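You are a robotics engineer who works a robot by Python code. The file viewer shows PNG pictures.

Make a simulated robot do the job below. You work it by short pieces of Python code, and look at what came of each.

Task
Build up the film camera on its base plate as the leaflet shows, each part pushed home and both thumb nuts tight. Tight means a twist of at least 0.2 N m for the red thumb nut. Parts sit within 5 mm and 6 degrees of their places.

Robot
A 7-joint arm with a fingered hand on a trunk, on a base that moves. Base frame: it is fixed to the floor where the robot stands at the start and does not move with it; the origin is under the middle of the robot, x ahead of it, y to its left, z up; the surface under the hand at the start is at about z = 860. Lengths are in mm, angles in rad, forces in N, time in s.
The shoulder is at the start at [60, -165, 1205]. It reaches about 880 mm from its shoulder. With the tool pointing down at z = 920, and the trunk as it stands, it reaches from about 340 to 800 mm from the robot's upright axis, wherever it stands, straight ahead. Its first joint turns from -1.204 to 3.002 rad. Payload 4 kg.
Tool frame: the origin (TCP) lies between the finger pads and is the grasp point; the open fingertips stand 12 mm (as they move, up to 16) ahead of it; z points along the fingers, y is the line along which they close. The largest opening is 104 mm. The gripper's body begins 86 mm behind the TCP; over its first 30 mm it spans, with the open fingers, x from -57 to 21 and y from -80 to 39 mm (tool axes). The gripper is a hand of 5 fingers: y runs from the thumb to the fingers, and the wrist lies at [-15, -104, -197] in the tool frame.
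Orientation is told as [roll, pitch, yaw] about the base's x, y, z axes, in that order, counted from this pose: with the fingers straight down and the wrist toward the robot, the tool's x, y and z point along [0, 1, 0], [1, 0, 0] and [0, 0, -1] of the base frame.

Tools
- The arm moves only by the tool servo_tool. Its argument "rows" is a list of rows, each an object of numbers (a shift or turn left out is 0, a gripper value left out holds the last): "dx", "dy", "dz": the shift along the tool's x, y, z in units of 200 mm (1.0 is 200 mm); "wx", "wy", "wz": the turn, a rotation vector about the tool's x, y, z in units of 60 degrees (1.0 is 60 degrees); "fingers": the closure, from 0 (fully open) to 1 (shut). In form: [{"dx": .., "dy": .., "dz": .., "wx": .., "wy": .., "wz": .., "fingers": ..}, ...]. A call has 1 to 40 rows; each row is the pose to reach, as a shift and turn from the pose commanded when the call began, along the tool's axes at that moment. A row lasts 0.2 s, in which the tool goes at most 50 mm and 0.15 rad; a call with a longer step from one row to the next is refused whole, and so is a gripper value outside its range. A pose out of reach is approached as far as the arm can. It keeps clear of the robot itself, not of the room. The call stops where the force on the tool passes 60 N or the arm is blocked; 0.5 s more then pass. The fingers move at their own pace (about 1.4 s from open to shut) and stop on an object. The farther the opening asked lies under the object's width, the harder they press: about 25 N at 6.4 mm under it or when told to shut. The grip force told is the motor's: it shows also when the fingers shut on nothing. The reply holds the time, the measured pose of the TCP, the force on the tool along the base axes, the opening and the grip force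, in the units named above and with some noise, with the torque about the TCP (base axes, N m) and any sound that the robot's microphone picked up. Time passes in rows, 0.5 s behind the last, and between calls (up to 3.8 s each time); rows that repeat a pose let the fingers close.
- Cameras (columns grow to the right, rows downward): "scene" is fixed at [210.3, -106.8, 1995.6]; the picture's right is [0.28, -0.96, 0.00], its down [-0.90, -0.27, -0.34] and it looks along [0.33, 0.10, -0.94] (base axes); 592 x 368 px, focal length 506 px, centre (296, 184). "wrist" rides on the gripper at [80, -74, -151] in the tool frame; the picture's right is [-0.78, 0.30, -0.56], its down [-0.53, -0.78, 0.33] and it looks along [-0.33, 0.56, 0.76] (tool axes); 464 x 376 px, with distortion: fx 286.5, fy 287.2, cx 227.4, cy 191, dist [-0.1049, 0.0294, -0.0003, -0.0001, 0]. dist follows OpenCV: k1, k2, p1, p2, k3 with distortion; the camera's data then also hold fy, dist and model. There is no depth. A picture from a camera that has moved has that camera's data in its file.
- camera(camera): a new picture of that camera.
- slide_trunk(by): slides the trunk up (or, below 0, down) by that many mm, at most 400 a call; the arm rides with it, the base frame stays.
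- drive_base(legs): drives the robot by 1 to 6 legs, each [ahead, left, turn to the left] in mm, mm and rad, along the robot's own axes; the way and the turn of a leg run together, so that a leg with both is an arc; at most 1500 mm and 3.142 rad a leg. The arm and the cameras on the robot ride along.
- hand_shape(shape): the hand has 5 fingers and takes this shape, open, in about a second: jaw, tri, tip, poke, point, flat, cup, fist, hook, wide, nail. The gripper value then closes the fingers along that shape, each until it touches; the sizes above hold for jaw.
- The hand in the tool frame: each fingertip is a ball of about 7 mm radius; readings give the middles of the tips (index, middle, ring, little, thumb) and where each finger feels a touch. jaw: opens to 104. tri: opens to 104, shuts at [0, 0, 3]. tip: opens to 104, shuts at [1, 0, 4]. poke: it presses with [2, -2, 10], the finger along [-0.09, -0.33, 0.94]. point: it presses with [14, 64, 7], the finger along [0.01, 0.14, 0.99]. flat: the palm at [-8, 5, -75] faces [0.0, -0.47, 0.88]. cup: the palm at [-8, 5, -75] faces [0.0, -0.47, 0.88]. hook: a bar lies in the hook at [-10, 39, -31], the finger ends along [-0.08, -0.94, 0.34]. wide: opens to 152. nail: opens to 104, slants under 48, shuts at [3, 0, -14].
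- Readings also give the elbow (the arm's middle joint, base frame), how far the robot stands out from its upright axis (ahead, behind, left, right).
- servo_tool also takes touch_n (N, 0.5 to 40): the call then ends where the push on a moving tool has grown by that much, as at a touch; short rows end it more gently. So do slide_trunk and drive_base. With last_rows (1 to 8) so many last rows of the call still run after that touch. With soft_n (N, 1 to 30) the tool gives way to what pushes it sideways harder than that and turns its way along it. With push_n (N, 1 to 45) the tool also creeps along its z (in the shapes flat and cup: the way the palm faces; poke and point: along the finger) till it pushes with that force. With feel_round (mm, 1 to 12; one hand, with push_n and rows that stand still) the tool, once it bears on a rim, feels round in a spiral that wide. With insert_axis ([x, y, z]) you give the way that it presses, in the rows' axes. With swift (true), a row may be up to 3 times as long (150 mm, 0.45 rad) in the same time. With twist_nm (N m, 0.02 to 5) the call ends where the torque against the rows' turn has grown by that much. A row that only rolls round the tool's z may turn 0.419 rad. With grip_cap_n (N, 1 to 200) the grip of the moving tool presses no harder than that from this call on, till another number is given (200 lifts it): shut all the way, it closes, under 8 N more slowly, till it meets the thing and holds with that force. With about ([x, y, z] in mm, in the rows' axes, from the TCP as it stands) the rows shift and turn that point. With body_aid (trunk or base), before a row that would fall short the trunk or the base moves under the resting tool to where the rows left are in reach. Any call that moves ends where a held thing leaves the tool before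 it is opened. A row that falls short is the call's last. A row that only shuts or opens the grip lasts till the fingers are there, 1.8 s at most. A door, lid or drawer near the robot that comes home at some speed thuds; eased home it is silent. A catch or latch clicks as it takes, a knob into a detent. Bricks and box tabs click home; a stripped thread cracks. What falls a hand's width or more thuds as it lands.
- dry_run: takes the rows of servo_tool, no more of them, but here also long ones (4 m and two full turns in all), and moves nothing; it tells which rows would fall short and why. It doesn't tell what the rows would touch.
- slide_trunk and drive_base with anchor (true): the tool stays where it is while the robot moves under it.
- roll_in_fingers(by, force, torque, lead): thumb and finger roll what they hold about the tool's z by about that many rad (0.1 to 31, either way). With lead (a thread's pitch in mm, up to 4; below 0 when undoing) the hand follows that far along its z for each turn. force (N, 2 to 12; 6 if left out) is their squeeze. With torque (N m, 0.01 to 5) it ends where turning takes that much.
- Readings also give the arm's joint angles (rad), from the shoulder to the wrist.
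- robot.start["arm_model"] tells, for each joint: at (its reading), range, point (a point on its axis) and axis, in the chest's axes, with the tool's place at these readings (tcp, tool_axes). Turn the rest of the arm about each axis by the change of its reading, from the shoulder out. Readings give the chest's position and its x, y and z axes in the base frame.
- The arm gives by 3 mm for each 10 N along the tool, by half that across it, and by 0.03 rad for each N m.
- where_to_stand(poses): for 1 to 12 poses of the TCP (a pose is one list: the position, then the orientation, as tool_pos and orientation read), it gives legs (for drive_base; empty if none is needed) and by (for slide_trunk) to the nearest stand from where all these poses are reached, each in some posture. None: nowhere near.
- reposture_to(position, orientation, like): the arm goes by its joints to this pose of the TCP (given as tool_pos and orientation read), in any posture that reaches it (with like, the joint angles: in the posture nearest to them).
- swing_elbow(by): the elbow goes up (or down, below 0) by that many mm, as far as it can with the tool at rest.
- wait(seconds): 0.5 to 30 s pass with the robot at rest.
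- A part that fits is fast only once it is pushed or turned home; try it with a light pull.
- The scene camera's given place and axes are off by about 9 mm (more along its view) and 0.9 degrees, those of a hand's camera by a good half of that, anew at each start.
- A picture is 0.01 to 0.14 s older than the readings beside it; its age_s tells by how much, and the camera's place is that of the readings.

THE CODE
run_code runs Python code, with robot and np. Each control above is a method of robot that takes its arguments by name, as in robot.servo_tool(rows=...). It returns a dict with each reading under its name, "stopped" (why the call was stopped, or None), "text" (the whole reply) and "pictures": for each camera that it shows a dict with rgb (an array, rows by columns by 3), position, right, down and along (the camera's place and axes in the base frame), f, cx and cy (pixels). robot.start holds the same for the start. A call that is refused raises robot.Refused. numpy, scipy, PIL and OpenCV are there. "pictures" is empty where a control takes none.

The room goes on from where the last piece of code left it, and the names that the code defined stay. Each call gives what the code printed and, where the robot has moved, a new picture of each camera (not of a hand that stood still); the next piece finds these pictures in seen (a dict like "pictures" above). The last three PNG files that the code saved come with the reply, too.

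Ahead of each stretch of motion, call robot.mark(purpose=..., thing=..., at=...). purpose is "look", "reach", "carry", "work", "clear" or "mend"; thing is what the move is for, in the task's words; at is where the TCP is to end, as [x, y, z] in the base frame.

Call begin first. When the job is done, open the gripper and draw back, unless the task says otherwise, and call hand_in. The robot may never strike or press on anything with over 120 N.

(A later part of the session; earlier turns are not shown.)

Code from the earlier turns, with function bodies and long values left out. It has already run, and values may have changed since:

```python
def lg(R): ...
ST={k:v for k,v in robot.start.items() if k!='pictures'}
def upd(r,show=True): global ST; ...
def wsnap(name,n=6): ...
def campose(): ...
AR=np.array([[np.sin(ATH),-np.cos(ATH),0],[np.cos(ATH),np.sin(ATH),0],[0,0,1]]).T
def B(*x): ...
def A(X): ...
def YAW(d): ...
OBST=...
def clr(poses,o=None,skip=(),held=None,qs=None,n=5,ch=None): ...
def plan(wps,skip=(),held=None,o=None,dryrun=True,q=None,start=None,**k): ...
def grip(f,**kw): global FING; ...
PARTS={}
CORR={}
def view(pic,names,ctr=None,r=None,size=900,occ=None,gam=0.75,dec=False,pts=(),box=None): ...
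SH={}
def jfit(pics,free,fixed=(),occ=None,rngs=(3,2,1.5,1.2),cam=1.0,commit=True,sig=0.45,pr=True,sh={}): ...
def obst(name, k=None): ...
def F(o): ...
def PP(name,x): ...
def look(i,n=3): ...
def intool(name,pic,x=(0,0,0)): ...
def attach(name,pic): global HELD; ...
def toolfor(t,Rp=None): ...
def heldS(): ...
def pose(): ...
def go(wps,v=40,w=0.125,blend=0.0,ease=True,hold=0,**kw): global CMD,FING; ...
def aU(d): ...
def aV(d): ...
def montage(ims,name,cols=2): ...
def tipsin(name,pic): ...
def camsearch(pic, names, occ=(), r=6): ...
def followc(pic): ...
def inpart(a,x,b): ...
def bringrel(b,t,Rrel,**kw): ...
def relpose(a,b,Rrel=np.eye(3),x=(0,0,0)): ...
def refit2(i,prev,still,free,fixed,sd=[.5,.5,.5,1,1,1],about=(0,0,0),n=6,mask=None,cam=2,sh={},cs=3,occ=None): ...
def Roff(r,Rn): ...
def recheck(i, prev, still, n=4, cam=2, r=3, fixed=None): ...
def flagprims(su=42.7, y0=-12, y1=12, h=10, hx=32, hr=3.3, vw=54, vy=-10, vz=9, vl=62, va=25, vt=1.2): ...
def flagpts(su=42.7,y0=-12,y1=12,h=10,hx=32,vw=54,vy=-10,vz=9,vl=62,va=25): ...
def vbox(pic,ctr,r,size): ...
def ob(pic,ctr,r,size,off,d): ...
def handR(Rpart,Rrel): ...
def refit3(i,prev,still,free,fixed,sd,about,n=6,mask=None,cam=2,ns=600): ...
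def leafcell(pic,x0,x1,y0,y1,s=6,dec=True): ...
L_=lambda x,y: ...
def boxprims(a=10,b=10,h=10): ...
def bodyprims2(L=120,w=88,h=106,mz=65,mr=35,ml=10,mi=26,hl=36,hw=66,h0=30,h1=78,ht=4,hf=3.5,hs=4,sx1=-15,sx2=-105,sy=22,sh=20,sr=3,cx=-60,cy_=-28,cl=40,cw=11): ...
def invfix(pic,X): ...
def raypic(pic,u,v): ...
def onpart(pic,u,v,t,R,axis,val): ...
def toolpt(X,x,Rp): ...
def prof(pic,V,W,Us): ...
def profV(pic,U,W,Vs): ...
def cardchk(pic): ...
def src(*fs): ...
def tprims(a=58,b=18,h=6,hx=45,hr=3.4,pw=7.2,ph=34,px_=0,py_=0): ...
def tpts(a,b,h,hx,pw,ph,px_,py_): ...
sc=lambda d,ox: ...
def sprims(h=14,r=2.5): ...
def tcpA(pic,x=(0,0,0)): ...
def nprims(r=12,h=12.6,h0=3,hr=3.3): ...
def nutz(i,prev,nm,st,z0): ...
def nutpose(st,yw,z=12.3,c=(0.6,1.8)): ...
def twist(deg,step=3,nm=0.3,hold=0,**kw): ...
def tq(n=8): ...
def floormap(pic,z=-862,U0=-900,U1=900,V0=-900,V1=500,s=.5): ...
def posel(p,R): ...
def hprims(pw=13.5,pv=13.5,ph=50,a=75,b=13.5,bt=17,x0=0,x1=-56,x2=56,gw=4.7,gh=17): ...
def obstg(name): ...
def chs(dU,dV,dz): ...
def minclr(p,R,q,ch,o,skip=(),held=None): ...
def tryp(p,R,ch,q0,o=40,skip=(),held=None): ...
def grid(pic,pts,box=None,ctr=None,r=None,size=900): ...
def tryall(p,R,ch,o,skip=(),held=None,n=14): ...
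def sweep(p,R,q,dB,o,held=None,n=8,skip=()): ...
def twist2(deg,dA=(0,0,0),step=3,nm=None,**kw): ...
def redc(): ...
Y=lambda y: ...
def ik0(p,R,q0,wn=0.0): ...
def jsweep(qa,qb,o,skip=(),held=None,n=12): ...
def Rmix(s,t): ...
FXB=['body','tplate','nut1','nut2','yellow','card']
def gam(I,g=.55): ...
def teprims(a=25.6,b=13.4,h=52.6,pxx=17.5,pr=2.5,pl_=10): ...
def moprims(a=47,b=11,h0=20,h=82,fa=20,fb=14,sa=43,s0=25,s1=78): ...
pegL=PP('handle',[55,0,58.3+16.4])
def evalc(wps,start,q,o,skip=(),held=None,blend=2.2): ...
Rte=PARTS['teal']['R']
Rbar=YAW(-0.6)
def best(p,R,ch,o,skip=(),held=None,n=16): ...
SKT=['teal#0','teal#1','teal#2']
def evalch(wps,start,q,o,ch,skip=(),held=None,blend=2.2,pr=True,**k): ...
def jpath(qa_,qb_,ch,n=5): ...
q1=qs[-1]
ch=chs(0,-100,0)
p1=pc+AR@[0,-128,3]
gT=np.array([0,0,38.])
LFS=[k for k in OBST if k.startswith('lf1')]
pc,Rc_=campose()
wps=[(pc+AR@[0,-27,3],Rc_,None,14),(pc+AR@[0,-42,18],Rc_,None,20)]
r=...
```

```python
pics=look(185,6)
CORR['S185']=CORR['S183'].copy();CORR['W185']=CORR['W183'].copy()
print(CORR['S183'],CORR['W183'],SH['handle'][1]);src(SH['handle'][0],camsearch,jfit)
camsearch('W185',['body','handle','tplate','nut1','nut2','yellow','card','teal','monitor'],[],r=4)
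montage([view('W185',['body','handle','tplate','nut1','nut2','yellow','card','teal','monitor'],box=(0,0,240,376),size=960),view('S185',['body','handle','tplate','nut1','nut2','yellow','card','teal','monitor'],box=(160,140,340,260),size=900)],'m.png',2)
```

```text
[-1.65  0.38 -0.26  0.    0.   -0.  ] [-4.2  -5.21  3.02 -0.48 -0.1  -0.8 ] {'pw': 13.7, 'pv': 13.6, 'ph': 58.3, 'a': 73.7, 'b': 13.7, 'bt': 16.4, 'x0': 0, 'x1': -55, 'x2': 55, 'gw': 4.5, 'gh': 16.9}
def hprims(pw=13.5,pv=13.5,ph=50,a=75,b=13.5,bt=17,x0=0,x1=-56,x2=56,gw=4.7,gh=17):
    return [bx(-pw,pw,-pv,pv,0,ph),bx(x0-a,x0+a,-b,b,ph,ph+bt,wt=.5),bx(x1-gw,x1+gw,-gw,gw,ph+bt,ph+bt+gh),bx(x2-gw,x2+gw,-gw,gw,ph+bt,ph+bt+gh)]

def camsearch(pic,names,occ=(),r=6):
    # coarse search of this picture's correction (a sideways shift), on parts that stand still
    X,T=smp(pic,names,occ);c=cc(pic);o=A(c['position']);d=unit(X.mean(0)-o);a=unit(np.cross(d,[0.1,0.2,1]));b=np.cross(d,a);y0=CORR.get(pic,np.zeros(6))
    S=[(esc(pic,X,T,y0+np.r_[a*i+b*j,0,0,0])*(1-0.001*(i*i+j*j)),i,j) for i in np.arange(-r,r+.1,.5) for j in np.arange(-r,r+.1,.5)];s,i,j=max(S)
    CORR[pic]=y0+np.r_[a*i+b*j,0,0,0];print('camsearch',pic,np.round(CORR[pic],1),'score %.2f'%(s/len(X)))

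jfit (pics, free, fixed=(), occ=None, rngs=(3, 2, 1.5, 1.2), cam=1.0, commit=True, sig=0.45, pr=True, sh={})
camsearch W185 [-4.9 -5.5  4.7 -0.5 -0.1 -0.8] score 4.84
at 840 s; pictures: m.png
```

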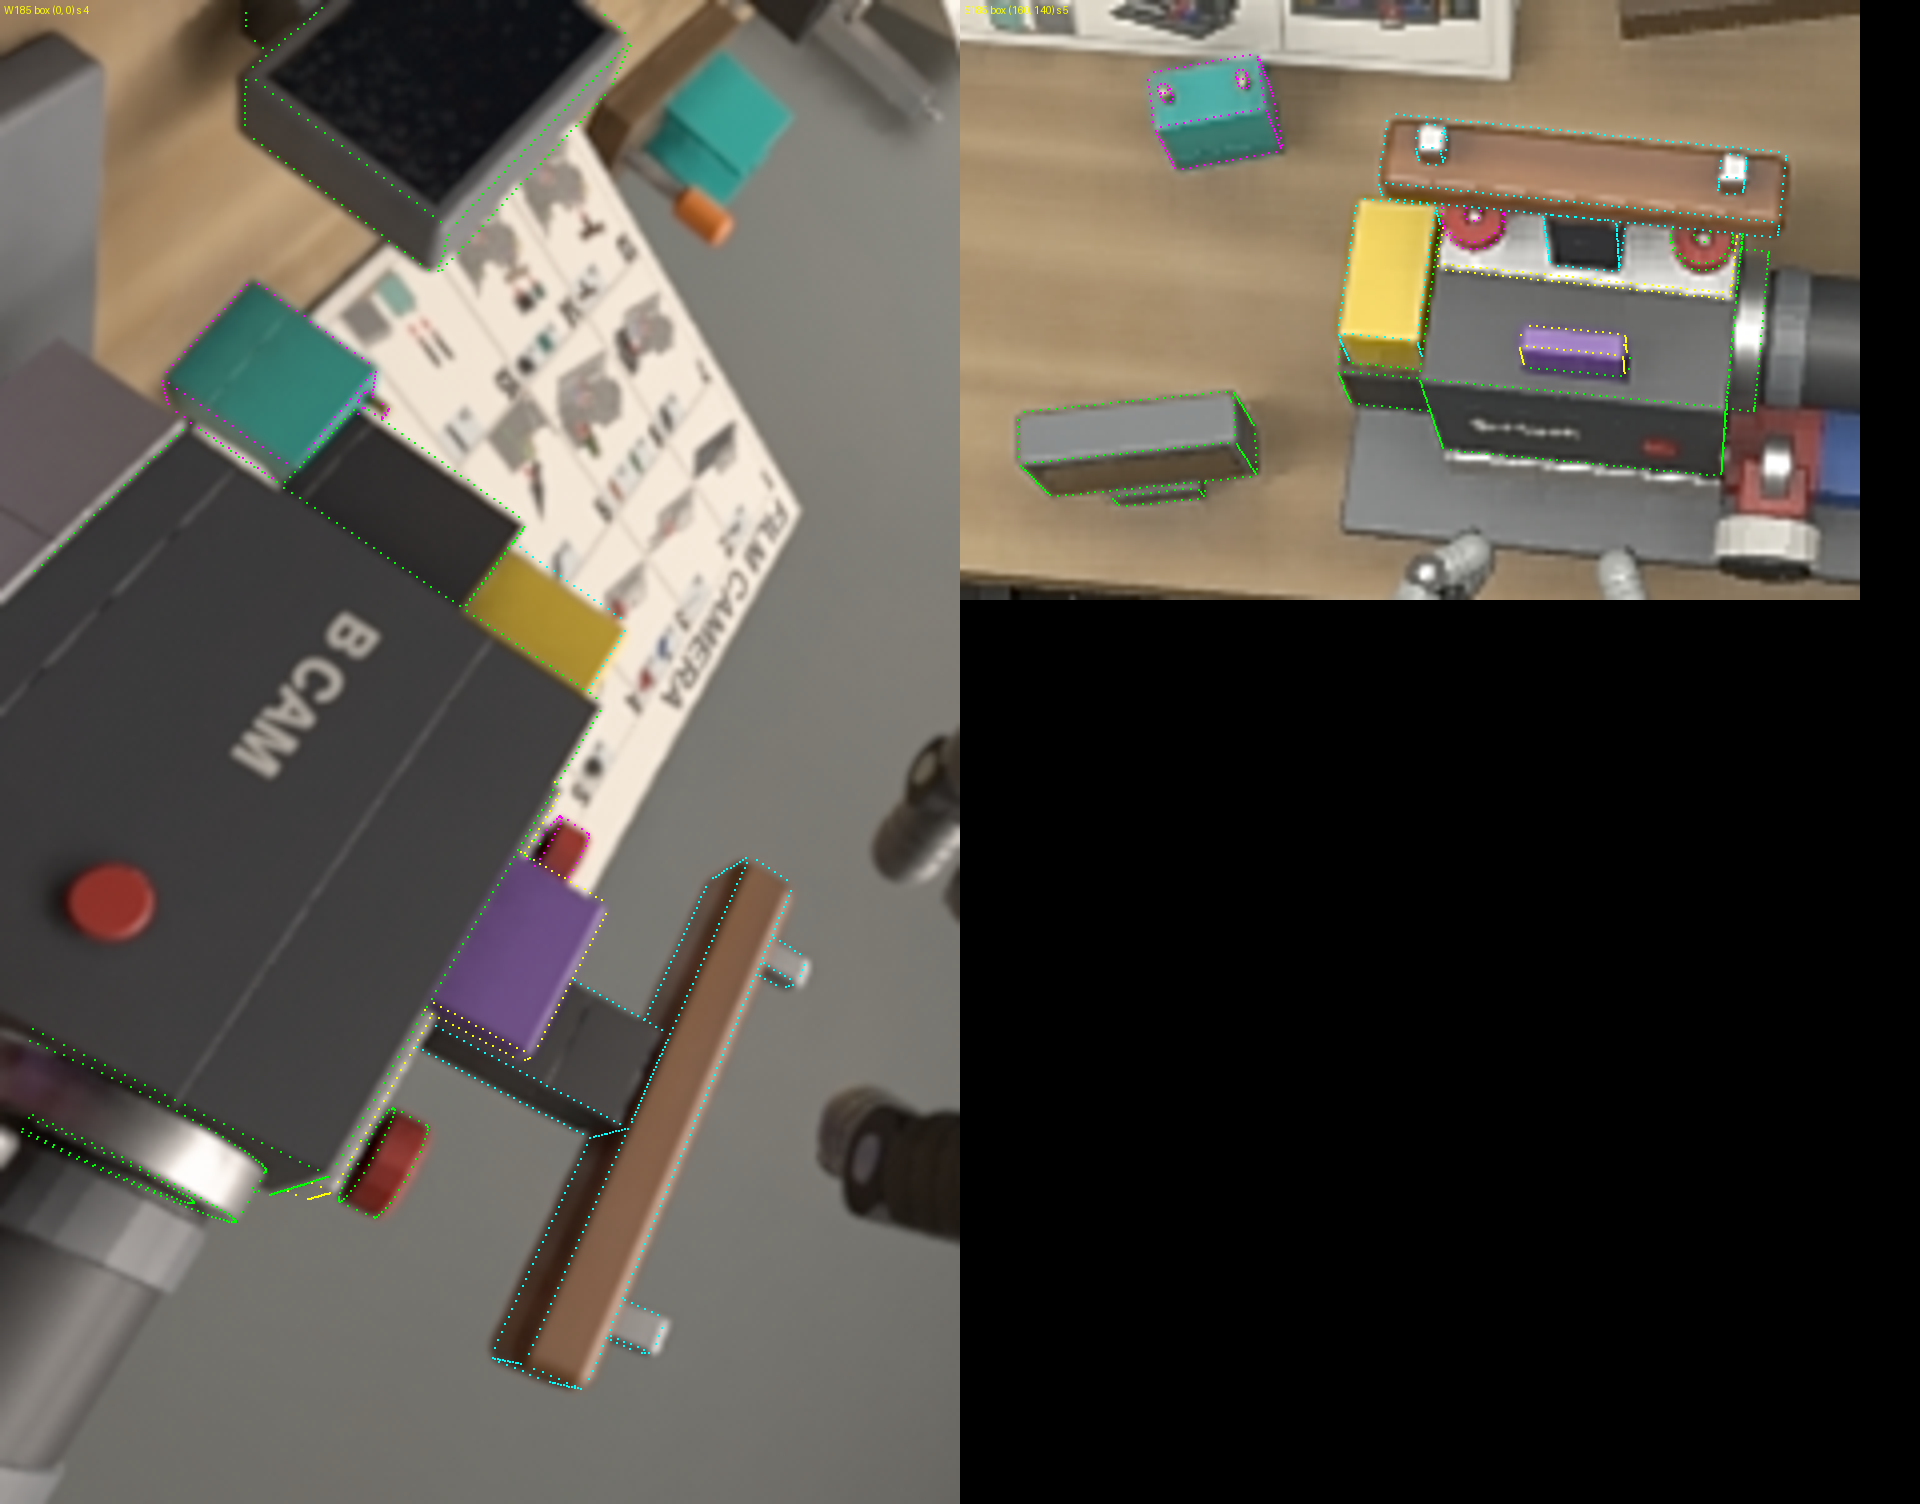

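```python
jfit(['W185','S185'],{'handle':[1,1,.5,.7,.7,1]},fixed=FXB+['teal','monitor'],cam=3)
pegL=PP('handle',[55,0,74.7]);pegR=PP('handle',[-55,0,74.7]);print(pegL,pegR,CORR['W185'],CORR['S185'])
ANG=-10;Rg=handR(Rte,aV(ANG));pg=B(PP('teal',gT));pre=pg+AR@[-8,-8,55]
wps=[(B([-150,-90,220]),Rmix(.75,.75)),(B([-245,-10,180]),Rmix(.56,.35),F(48)),(pre+AR@[-3,-15,25],Rg),(pre,Rg,None,25)]
ps,qs=plan(wps,o=48,blend=2.2)
```

```text
handle t [-59.33, 16.95, 185.73] rot [0.27, 0.33, 179.54] sd [0.13, 0.39, 0.15, 0.33, 0.11, 0.18]
   [('W185', 'handle', 186, 0.1), ('W185', 'body', 253, 0.21), ('W185', 'tplate', 28, 0.28), ('W185', 'nut1', 20, 0.84), ('W185', 'nut2', 35, 0.46), ('W185', 'yellow', 15, 0.46), ('W185', 'card', 33, 0.53), ('W185', 'teal', 63, 0.26), ('W185', 'monitor', 84, 0.31), ('S185', 'handle', 134, 0.17), ('S185', 'body', 156, 0.21), ('S185', 'tplate', 48, 0.4), ('S185', 'nut1', 21, 0.24), ('S185', 'nut2', 21, 0.27), ('S185', 'yellow', 35, 0.2), ('S185', 'card', 26, 0.26), ('S185', 'teal', 72, 0.16), ('S185', 'monitor', 81, 0.24)]
   cam {'W185': [-3.39, -3.07, 3.23, -0.28, -0.1, -0.4], 'S185': [-1.81, 0.53, -3.55, 0.0, 0.0, -0.0]}
[-114.1    17.66  260.59] [ -4.11  16.78 260.27] [-3.39 -3.07  3.23 -0.28 -0.1  -0.4 ] [-1.81  0.53 -3.55  0.    0.   -0.  ]
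rows 22 err 0.0 q [0.99, 0.36, -1.37, 1.33, 0.46, -1.06, 0.81] margin [1.81, 0.76, 0.71, 0.28, 1.02, 0.77, 1.57] elbowA [  -0.25 -191.68  344.76]
clear: [('teal#1', 25, 'row21', 's0'), ('teal#0', 28, 'row21', 's0'), ('teal#2', 31, 'row21', 's5'), ('yellow#0', 40, 'row11', 's17'), ('handle#1', 42, 'row21', 's33')]
every row is in reach
at 840 s; pictures: scene, wrist
```

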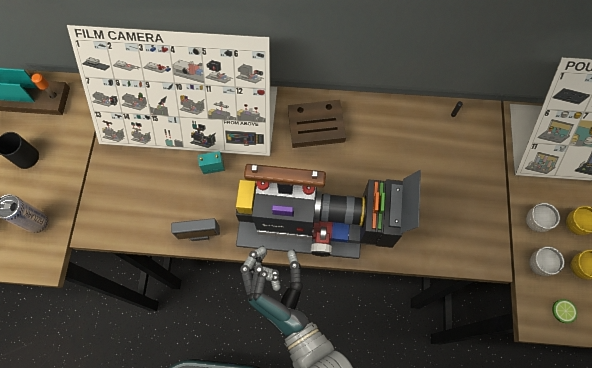

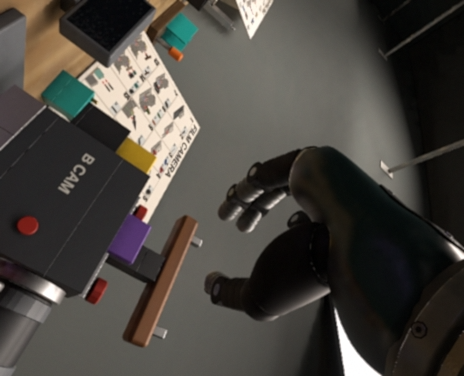

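```python
robot.mark(purpose='reach',thing='teal box (transmitter)',at=pg.round().tolist())
r=go(wps,blend=2.2)
pics=look(186,5);CORR['S186']=CORR['S185'].copy();CORR['W186']=np.array([-1,-1,1.5,0,0,0.])
camsearch('W186',['teal','yellow','body'],[],r=5)
montage([view('W186',['teal','yellow','body','monitor','handle'],size=928),view('S186',['teal','handle','monitor'],box=(140,110,340,270),size=800)],'m.png',2)
```

```text
t 844.5 pos [576.3, 237.2, 954.7] ori [-10.2    0.11  27.62] F [0.1, 0.3, 0.6] T [-0.04, 0.03, 0.02] open 47.3 grip 0.1 | stop: None 
  atA [-260.13  109.53   92.04] errA [-0.24  0.56 -0.96] [-0.02 -0.18 -0.11] FA [-0.27  0.16  0.6 ] q [1.056, 0.37, -1.48, 1.354, 0.494, -1.045, 0.894]
camsearch W186 [-2.4 -0.5  1.2  0.   0.   0. ] score 4.78
at 845 s; pictures: scene, wrist, m.png
```

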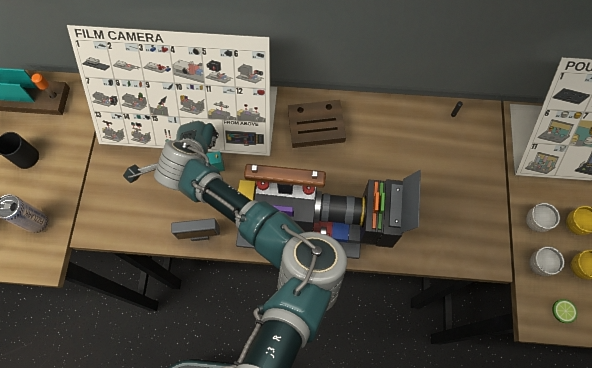

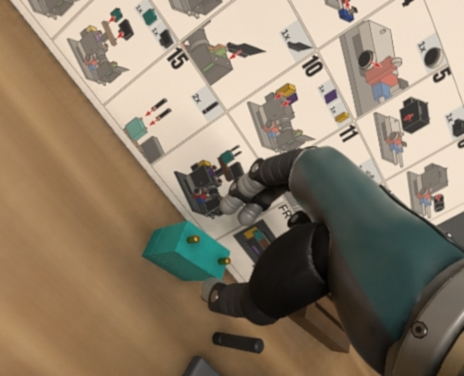

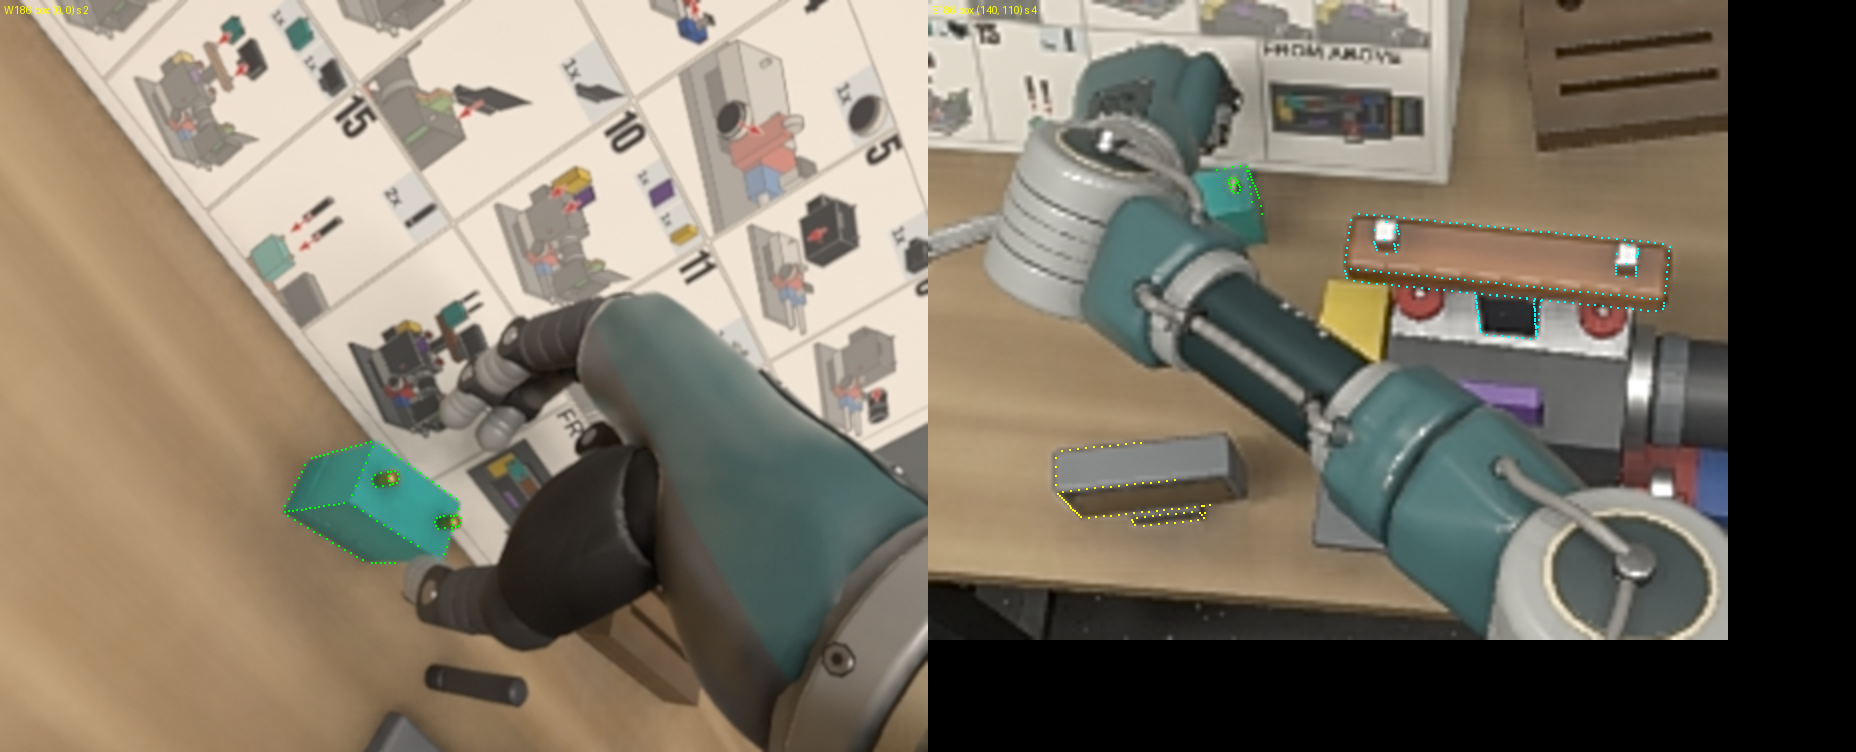

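```python
jfit(['W186','S185'],{'teal':[1,1,.01,.01,.01,1.5]},fixed=['monitor'],cam=2)
print(tipsin('teal','W186'))
ims=[leafcell('W186',-350,-130,0,102,s=7),view('W186',[],box=(200,318,280,368),size=800,gam=0.55),view('W186',['teal'],box=(135,210,245,295),size=770)]
montage(ims[:1],'m.png',1);montage(ims[1:],'m2.png',2)
```

```text
teal t [-251.2, 116.33, -0.0] rot [0.0, -0.0, 16.29] sd [0.34, 0.37, 0.01, 0.01, 0.01, 0.35]
   [('W186', 'teal', 139, 0.13), ('S185', 'teal', 72, 0.1), ('S185', 'monitor', 81, 0.16)]
   cam {'W186': [-1.57, 0.89, -0.2, -0.03, 0.12, 0.29], 'S185': [-1.62, 0.42, -0.45, 0.0, -0.0, -0.0]}
tips in teal [[-16.5, 24.8, 87.8], [-0.0, 24.8, 90.5], [-8.1, -36.8, 89.9]] touch []
None
at 845 s; pictures: m.png, m2.png
```

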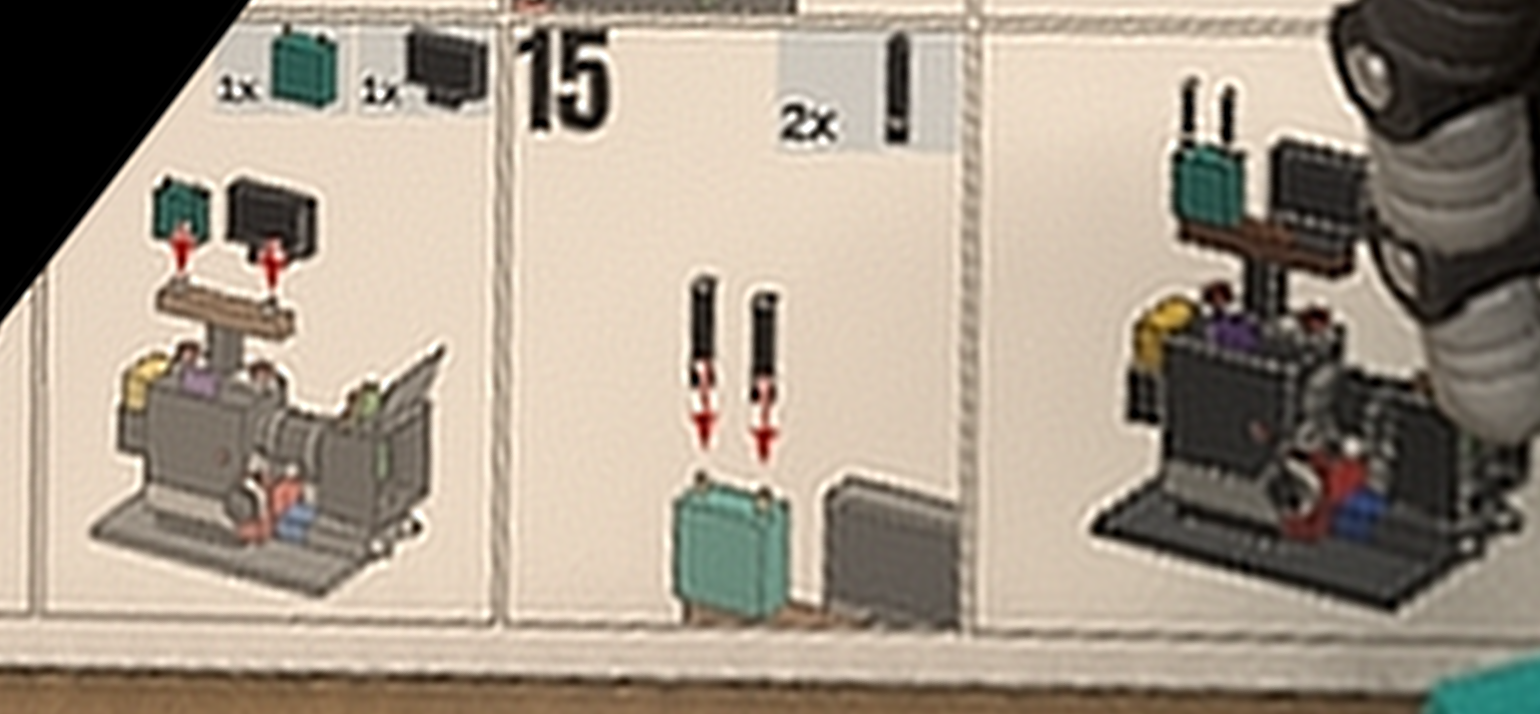

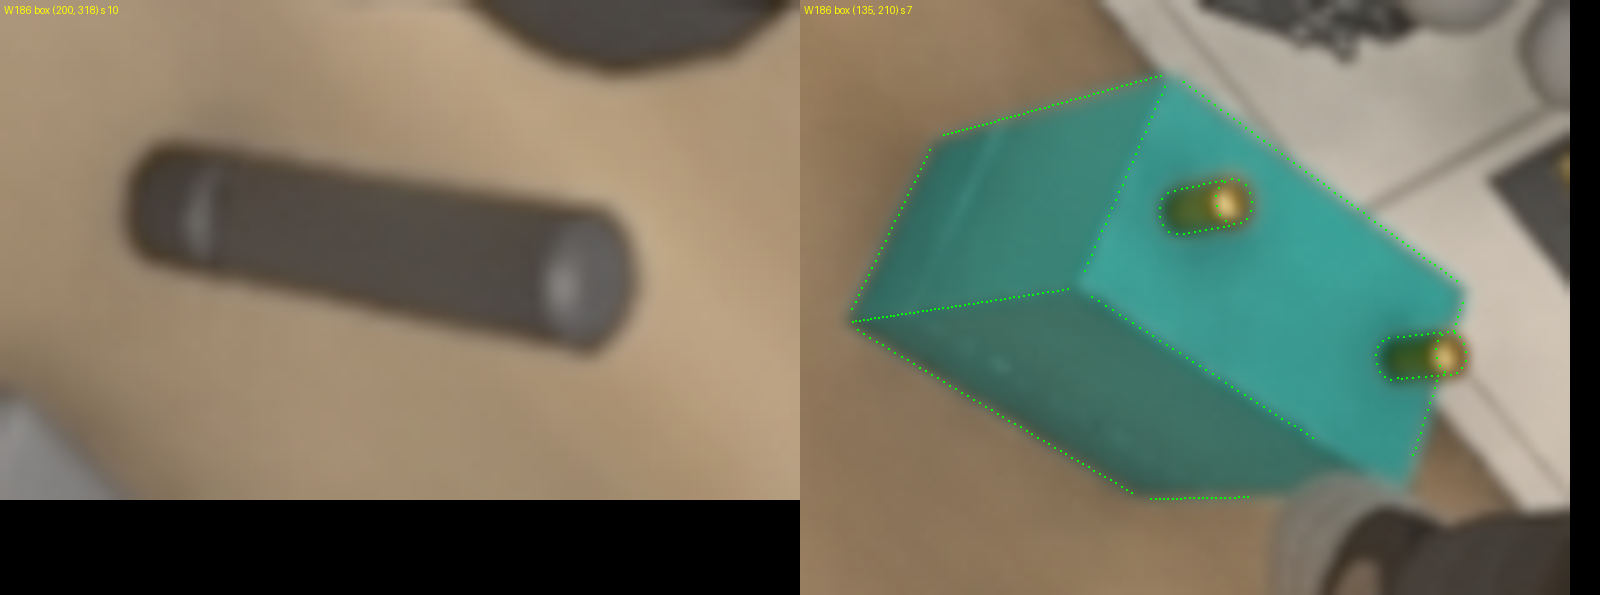

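```python
Rte=PARTS['teal']['R'];d=Rte@np.array([8.2,6,-54.5]);pc,Rc_=campose()
Rg=handR(Rte,aV(ANG))
wps=[(pc+AR@(d*[.85,.85,.45]),Rg,None,22),(pc+AR@d,Rg,F(44),18)]
ps,qs=plan(wps,o=47,blend=1.2,skip=SKT)
r=go(wps,blend=1.2,touch_n=5)
wsnap('W187',4);CORR['W187']=CORR['W186'].copy();camsearch('W187',['teal'],[],r=4)
jfit(['W186','W187','S185'],{'teal':[1,1,.01,.01,.01,1.5]},fixed=['monitor'],cam=2)
tipsin('teal','W187')
montage([view('W187',['teal'],box=(100,130,320,340),size=880)],'m.png',1)
```

```text
rows 5 err 0.0 q [0.98, 0.32, -1.48, 1.18, 0.45, -0.91, 0.88] margin [1.92, 0.72, 1.08, 1.15, 2.37, 0.98, 2.11] elbowA [ -13.84 -187.03  337.27]
clear: [('lf1_1', 8, 'row4', 's5'), ('lf1_2', 8, 'row4', 's6'), ('lf1_3', 15, 'row4', 's7'), ('leaflet', 15, 'row4', 's5'), ('lf1_0', 16, 'row4', 's0')]
every row is in reach

t 847.2 pos [585.7, 232.6, 898.6] ori [-10.08   0.06  27.73] F [-0.1, 0.0, 1.1] T [0.01, -0.02, 0.01] open 44.8 grip 0.0 | stop: None 
  atA [-253.52  117.71   36.59] errA [ 0.56  0.14 -1.1 ] [ 0.02 -0.12  0.26] FA [-0.02 -0.1   1.1 ] q [0.983, 0.318, -1.485, 1.183, 0.44, -0.908, 0.88]
camsearch W187 [-1.4  0.3 -0.5 -0.   0.1  0.3] score 3.86
teal t [-251.23, 116.24, -0.0] rot [0.0, -0.0, 16.28] sd [0.34, 0.36, 0.01, 0.01, 0.01, 0.26]
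   [('W186', 'teal', 139, 0.13), ('W187', 'teal', 130, 0.13), ('S185', 'teal', 72, 0.09), ('S185', 'monitor', 81, 0.15)]
   cam {'W186': [-1.54, 0.93, -0.19, -0.02, 0.11, 0.3], 'W187': [-2.5, 0.19, -0.46, -0.1, -0.23, 0.32], 'S185': [-1.56, 0.39, -0.26, 0.0, -0.0, -0.0]}
tips in teal [[-8.9, 30.3, 32.1], [10.8, 29.7, 35.0], [0.9, -29.5, 34.5]] touch []
at 847 s; pictures: scene, wrist, m.png
```

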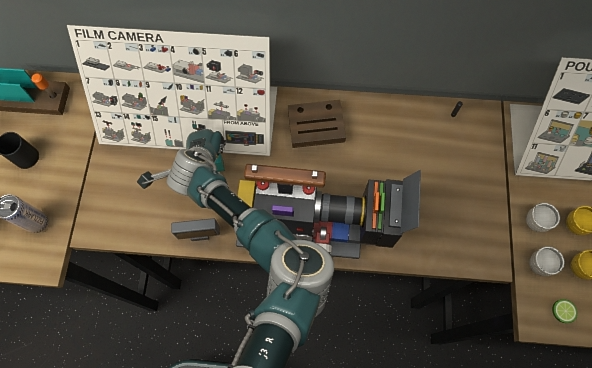

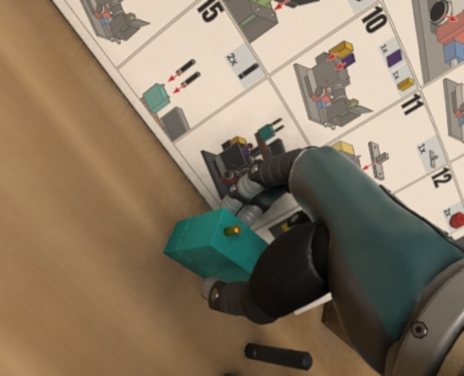

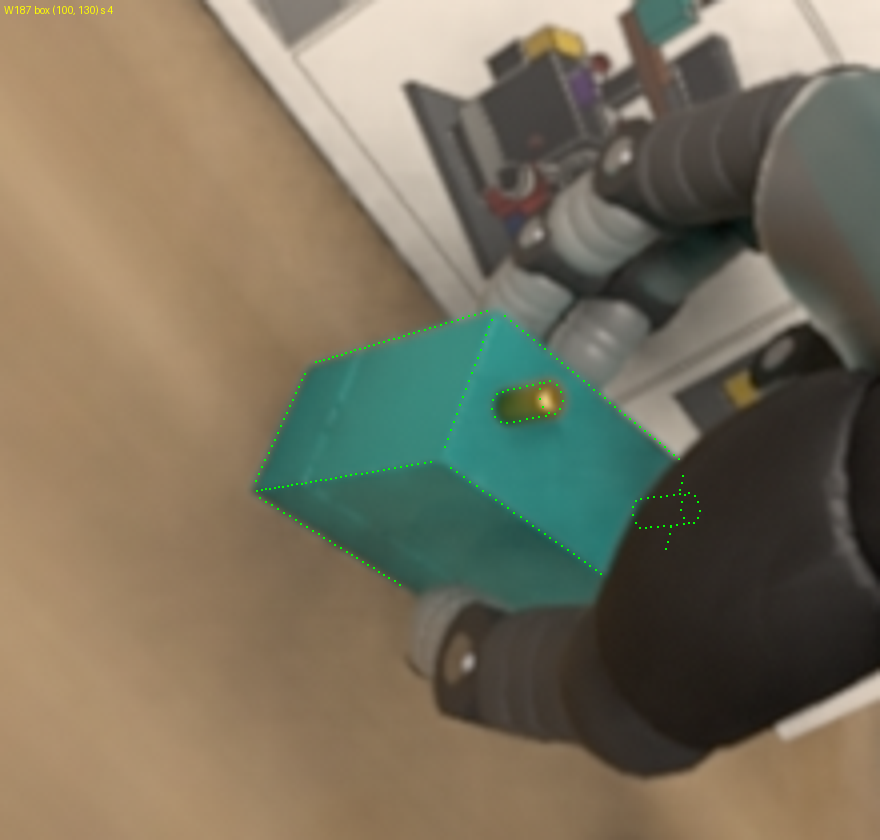

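```python
r=grip(F(18),grip_cap_n=7)
r=grip(1.0,grip_cap_n=14)
wsnap('W188',5);CORR['W188']=CORR['W187'].copy()
print(ST.get('touch'),r['text'][:700])
jfit(['W188'],{'teal':[1.5,1.5,.3,1,1,2]},fixed=[],cam=0.01)
tipsin('teal','W188');attach('teal','W188')
montage([view('W188',['teal'],box=(100,130,320,340),size=880)],'m.png',1)
```

```text
t 848.5 pos [585.5, 232.6, 898.7] ori [-10.08   0.06  27.73] F [0.3, -0.5, 0.5] T [-0.02, -0.01, -0.01] open 21.9 grip 7.1 | stop: None 
  tips [[9.4, 17.5, 3.8], [-8.0, 17.8, 4.0], [-24.3, -6.3, -59.9], [-35.9, -7.7, -66.5], [-0.1, -21.1, 2.9]]
t 849.2 pos [585.6, 232.8, 898.7] ori [-10.08  -0.11  27.67] F [0.8, 0.3, -0.7] T [0.0, 0.0, -0.01] open 20.4 grip 14.0 | stop: None 
  tips [[7.8, 17.1, 5.1], [-8.4, 17.6, 4.1], [-26.2, -6.6, -63.2], [-37.1, -5.7, -70.1], [-0.1, -21.1, 2.9]]
[[8.6, 11.4, 4.7], [-8.7, 11.8, 4.0], None, None, [-0.5, -15.8, 2.6]] t: 849.2
tool_pos: [585.6, 232.8, 898.7]
orientation: [-0.176, -0.002, 0.483]
force: [0.8, 0.3, -0.7]
mean force: [0.41, 0.06, -0.15]
ft_torque: [0.0, 0.0, -0.01]
opening: 20.4
grasp_force: 14.0
shape: tri
fingertips: [[7.8, 17.1, 5.1], [-8.4, 17.6, 4.1], [-26.2, -6.6, -63.2], [-37.1, -5.7, -70.1], [-0.1, -21.1, 2.9]]
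touch: [[8.6, 11.4, 4.7], [-8.7, 11.8, 4.0], -, -, [-0.5, -15.8, 2.6]]
joint angles: [0.983, 0.318, -1.485, 1.183, 0.44, -0.908, 0.881]
elbow: [330.0, -64.1, 1201.8]
joints allow a turn about the tool's z of: [1.396, -1.396]
trunk travel left (down, up): [-876.0, 34.0]
robot x, y, heading: [-47.3, 120.3, 0.195]
stands out: [699.0, 240.0, 240.0, 325.0]
chest position: [-41.6, 11
teal t [-253.1, 115.86, -0.07] rot [-0.31, -0.42, 16.55] sd [0.14, 0.17, 0.26, 0.14, 0.16, 0.18]
   [('W188', 'teal', 121, 0.12)]
   cam {'W188': [-0.0, -0.0, -0.0, -0.0, 0.0, 0.0]}
tips in teal [[-6.6, 18.5, 31.3], [9.2, 19.0, 35.0], [0.8, -19.7, 34.5]] touch [[-7.5, 12.8, 31.5], [9.4, 13.2, 35.2], [1.1, -14.4, 34.9]]
held teal at [ 6.54 -1.67 36.95] rot off deg [ 0.43  9.75 -0.05]
at 849 s; pictures: scene, wrist, m.png
```

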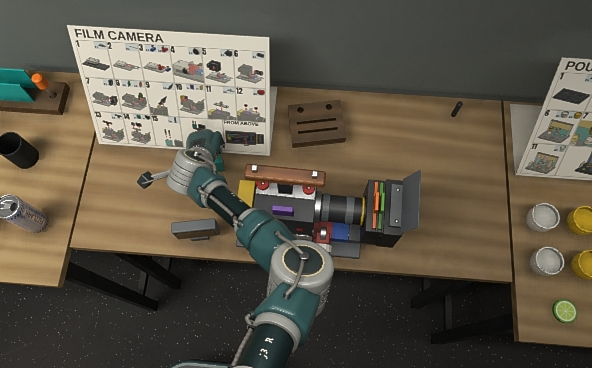

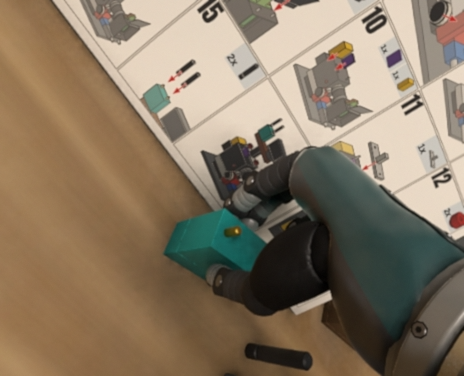

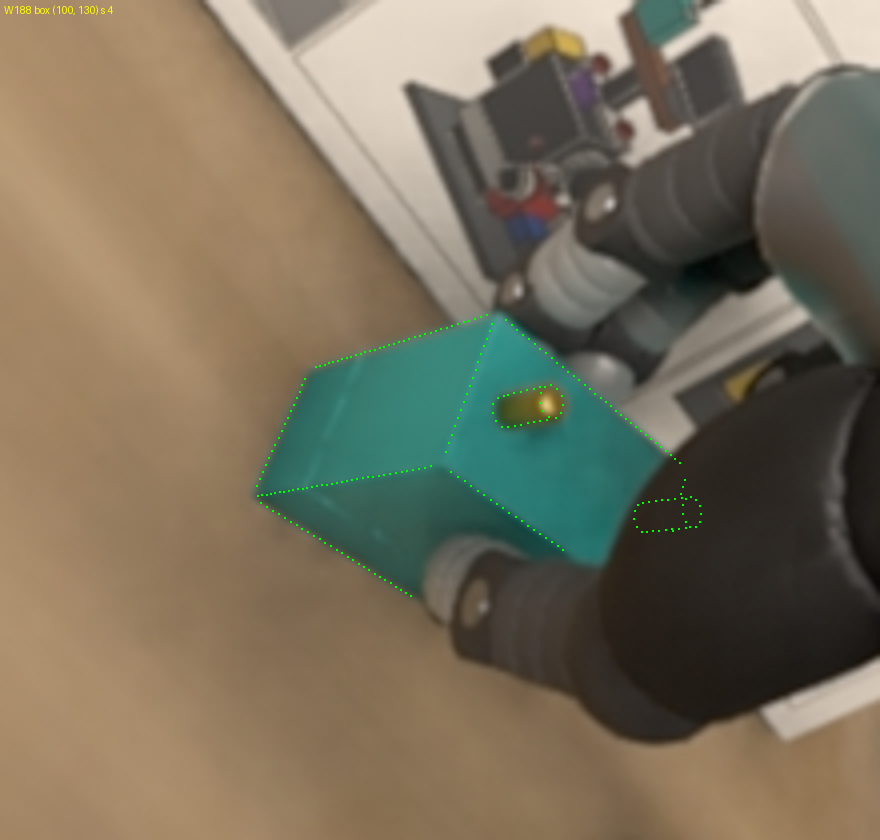

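```python
for k in SKT: OBST.pop(k,None)
obst('handle')
Rbar=YAW(-0.5);pegL=np.array([-114.5,17.9,259.8]);pegR=np.array([-4.5,16.9,259.7])
pc,Rc_=campose();pT,RT=toolfor(pegL+[0,0,17+12],Rbar)
print(A(pT))
wps=[(pc+AR@[0,-4,50],Rc_,None,25),(B([-232,70,300]),RT),(pT+AR@[-35,12,18],RT),(pT,RT,None,22)]
ps,qs=plan(wps,o=28,held=heldS(),blend=2.0,skip=['table'])
```

```text
[-114.3    19.29  326.33]
rows 14 err 0.0 q [1.32, 0.87, -1.25, 2.05, 0.83, -1.59, 1.03] margin [1.63, 0.73, 1.09, 0.46, 2.04, 0.34, 1.93] elbowA [ 145.74 -233.34  466.94]
clear: [('handle#3', 14, 'row13', 's30'), ('lf1_0', 17, 'row0', 's67'), ('lf1_2', 19, 'row0', 's6'), ('lf1_1', 19, 'row0', 's5'), ('leaflet', 23, 'row0', 's39')]
every row is in reach
at 849 s; pictures: scene, wrist
```

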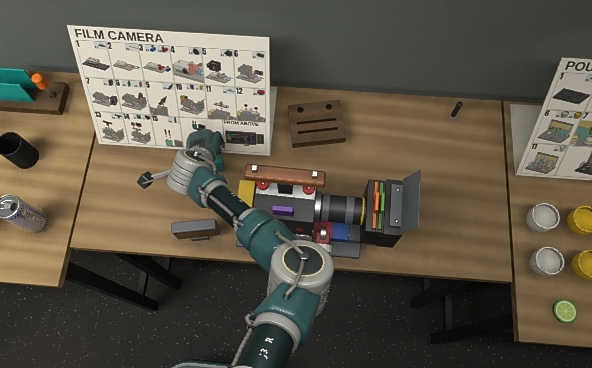

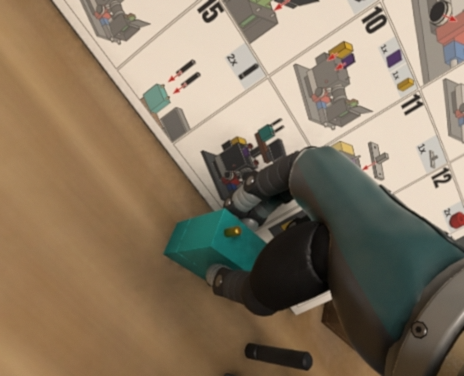

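```python
robot.mark(purpose='carry',thing='teal box (transmitter)',at=toolfor(pegL,Rbar)[0].round().tolist())
r=go(wps,blend=2.0)
pics=look(189,6);CORR['S189']=CORR['S185'].copy();CORR['W189']=np.zeros(6)
followc('W189');STILL=['handle','yellow','body','tplate','nut1','card']
camsearch('W189',STILL,['teal'],r=5);followc('W189')
montage([view('W189',['teal']+STILL,box=(60,130,340,376),size=900),view('S189',['teal']+STILL,box=(200,120,340,240),size=840)],'m.png',2)
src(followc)
```

```text
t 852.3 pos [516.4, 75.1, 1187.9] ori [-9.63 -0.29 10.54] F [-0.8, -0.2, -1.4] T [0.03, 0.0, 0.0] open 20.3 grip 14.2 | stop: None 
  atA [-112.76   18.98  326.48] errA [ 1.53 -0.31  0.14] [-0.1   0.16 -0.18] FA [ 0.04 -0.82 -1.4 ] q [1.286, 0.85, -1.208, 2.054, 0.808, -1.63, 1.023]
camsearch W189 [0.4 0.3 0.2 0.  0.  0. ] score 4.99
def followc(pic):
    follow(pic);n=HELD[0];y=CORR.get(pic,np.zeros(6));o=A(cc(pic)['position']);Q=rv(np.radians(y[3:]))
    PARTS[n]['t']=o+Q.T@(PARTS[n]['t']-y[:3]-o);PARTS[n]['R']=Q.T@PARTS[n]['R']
at 852 s; pictures: scene, wrist, m.png
```

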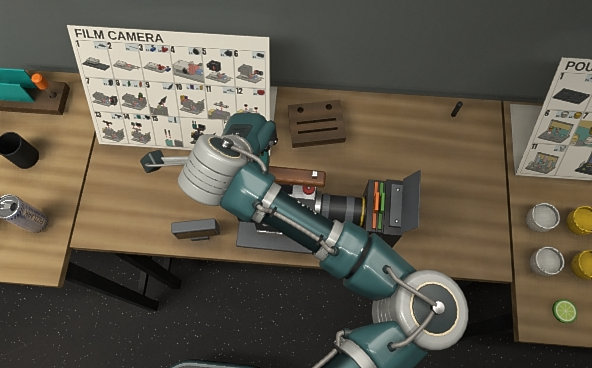

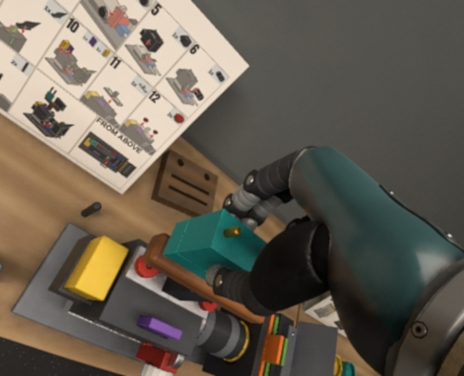

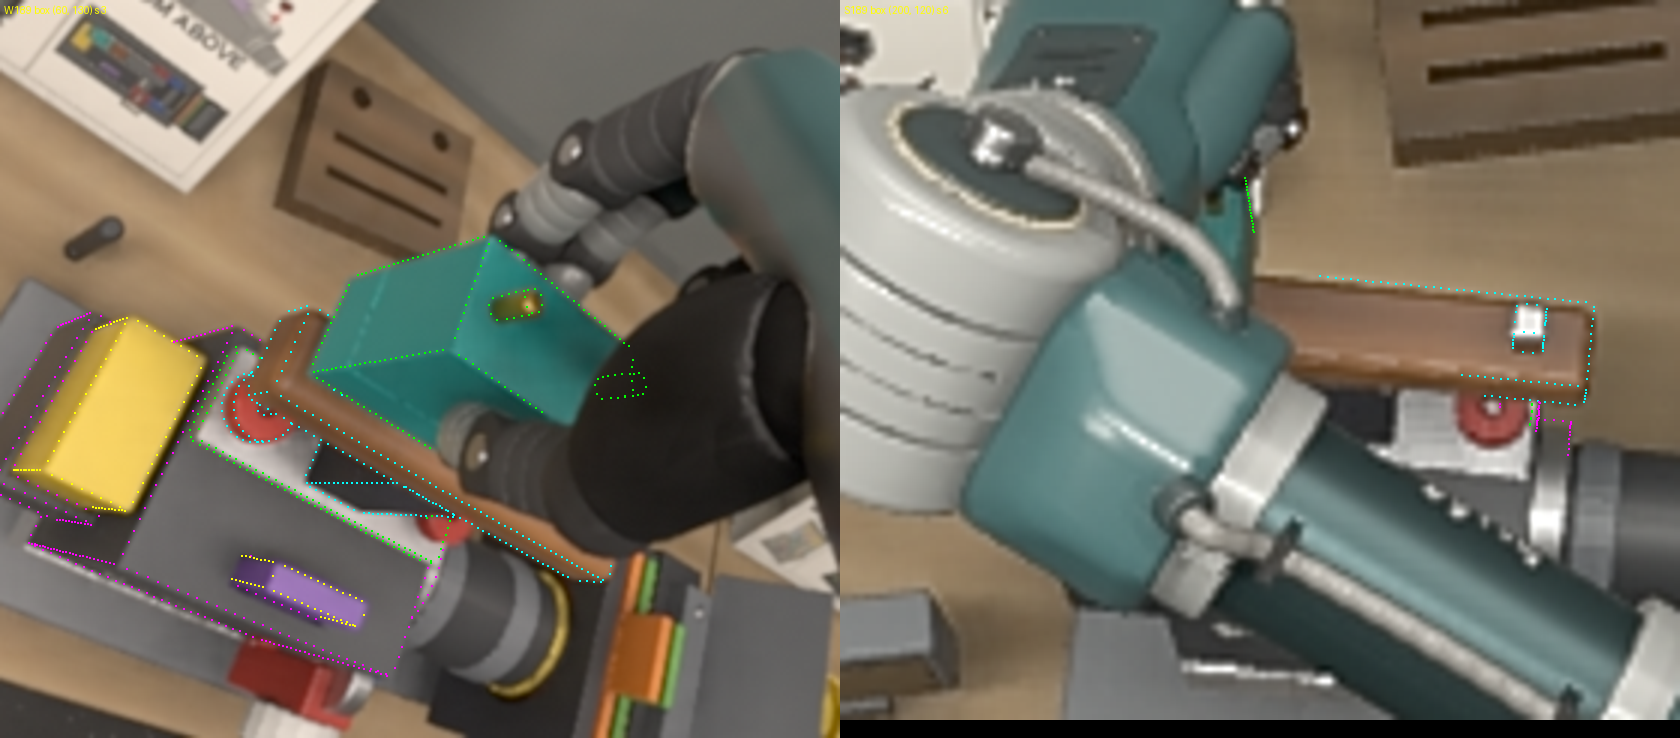

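```python
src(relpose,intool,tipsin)
t0=PARTS['teal']['t'].copy();print('pred',t0,np.degrees(lg(PARTS['teal']['R'])))
jfit(['W189','W185','S185','S189'],{'handle':[.7,.7,.5,.5,.5,.7]},fixed=FXB,occ=['teal'],cam=2)
followc('W189');print('pred',PARTS['teal']['t'],np.degrees(lg(PARTS['teal']['R'])))
jfit(['W189'],{'teal':[1,1,1,1,1,1]},fixed=['handle']+FXB,cam=2)
print('peg',PP('handle',[55,0,74.7]),np.degrees(lg(PARTS['handle']['R']@YAW(180))));tipsin('teal','W189')
montage([view('W189',['teal']+STILL,box=(130,195,280,335),size=1050,dec=True)],'m.png',1)
```

```text
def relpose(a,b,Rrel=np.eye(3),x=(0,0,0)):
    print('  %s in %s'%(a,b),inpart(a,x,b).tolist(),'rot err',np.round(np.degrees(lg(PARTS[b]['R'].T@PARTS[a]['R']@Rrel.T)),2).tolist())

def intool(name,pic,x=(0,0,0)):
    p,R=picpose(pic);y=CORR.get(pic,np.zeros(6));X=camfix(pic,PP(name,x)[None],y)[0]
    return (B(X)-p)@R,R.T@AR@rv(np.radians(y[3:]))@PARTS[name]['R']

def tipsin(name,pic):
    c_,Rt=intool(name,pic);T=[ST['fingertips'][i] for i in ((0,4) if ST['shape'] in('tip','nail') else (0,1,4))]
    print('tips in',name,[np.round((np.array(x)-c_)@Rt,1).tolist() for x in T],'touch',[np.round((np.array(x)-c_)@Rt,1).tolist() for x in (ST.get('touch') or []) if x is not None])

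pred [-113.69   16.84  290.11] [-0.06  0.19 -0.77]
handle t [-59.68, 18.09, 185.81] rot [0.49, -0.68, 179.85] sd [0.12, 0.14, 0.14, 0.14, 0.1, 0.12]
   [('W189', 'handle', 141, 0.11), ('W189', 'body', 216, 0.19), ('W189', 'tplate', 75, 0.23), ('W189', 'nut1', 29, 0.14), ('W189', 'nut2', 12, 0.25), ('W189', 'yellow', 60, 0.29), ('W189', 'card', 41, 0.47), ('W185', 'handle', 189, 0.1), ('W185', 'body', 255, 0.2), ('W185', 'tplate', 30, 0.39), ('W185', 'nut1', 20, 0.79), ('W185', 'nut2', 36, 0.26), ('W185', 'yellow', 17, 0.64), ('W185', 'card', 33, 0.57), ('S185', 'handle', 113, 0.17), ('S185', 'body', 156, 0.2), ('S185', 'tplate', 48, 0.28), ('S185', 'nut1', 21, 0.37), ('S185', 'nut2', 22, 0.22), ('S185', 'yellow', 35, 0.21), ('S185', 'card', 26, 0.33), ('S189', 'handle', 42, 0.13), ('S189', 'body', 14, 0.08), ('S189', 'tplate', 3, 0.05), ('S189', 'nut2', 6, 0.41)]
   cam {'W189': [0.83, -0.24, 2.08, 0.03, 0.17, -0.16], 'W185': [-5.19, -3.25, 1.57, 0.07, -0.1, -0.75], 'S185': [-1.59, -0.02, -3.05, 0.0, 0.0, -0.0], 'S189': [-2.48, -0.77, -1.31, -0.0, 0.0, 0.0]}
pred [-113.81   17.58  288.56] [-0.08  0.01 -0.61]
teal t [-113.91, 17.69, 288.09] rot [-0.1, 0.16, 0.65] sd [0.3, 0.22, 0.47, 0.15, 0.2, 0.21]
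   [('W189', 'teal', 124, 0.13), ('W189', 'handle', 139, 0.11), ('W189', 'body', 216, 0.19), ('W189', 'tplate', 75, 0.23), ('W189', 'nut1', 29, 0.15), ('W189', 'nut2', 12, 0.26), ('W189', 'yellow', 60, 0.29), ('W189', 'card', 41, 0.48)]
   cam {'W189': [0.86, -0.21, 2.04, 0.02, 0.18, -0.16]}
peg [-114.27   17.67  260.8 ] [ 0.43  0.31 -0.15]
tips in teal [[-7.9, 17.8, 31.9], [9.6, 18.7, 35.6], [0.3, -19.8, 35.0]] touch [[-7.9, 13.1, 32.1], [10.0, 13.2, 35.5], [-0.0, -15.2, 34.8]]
at 852 s; pictures: m.png
```

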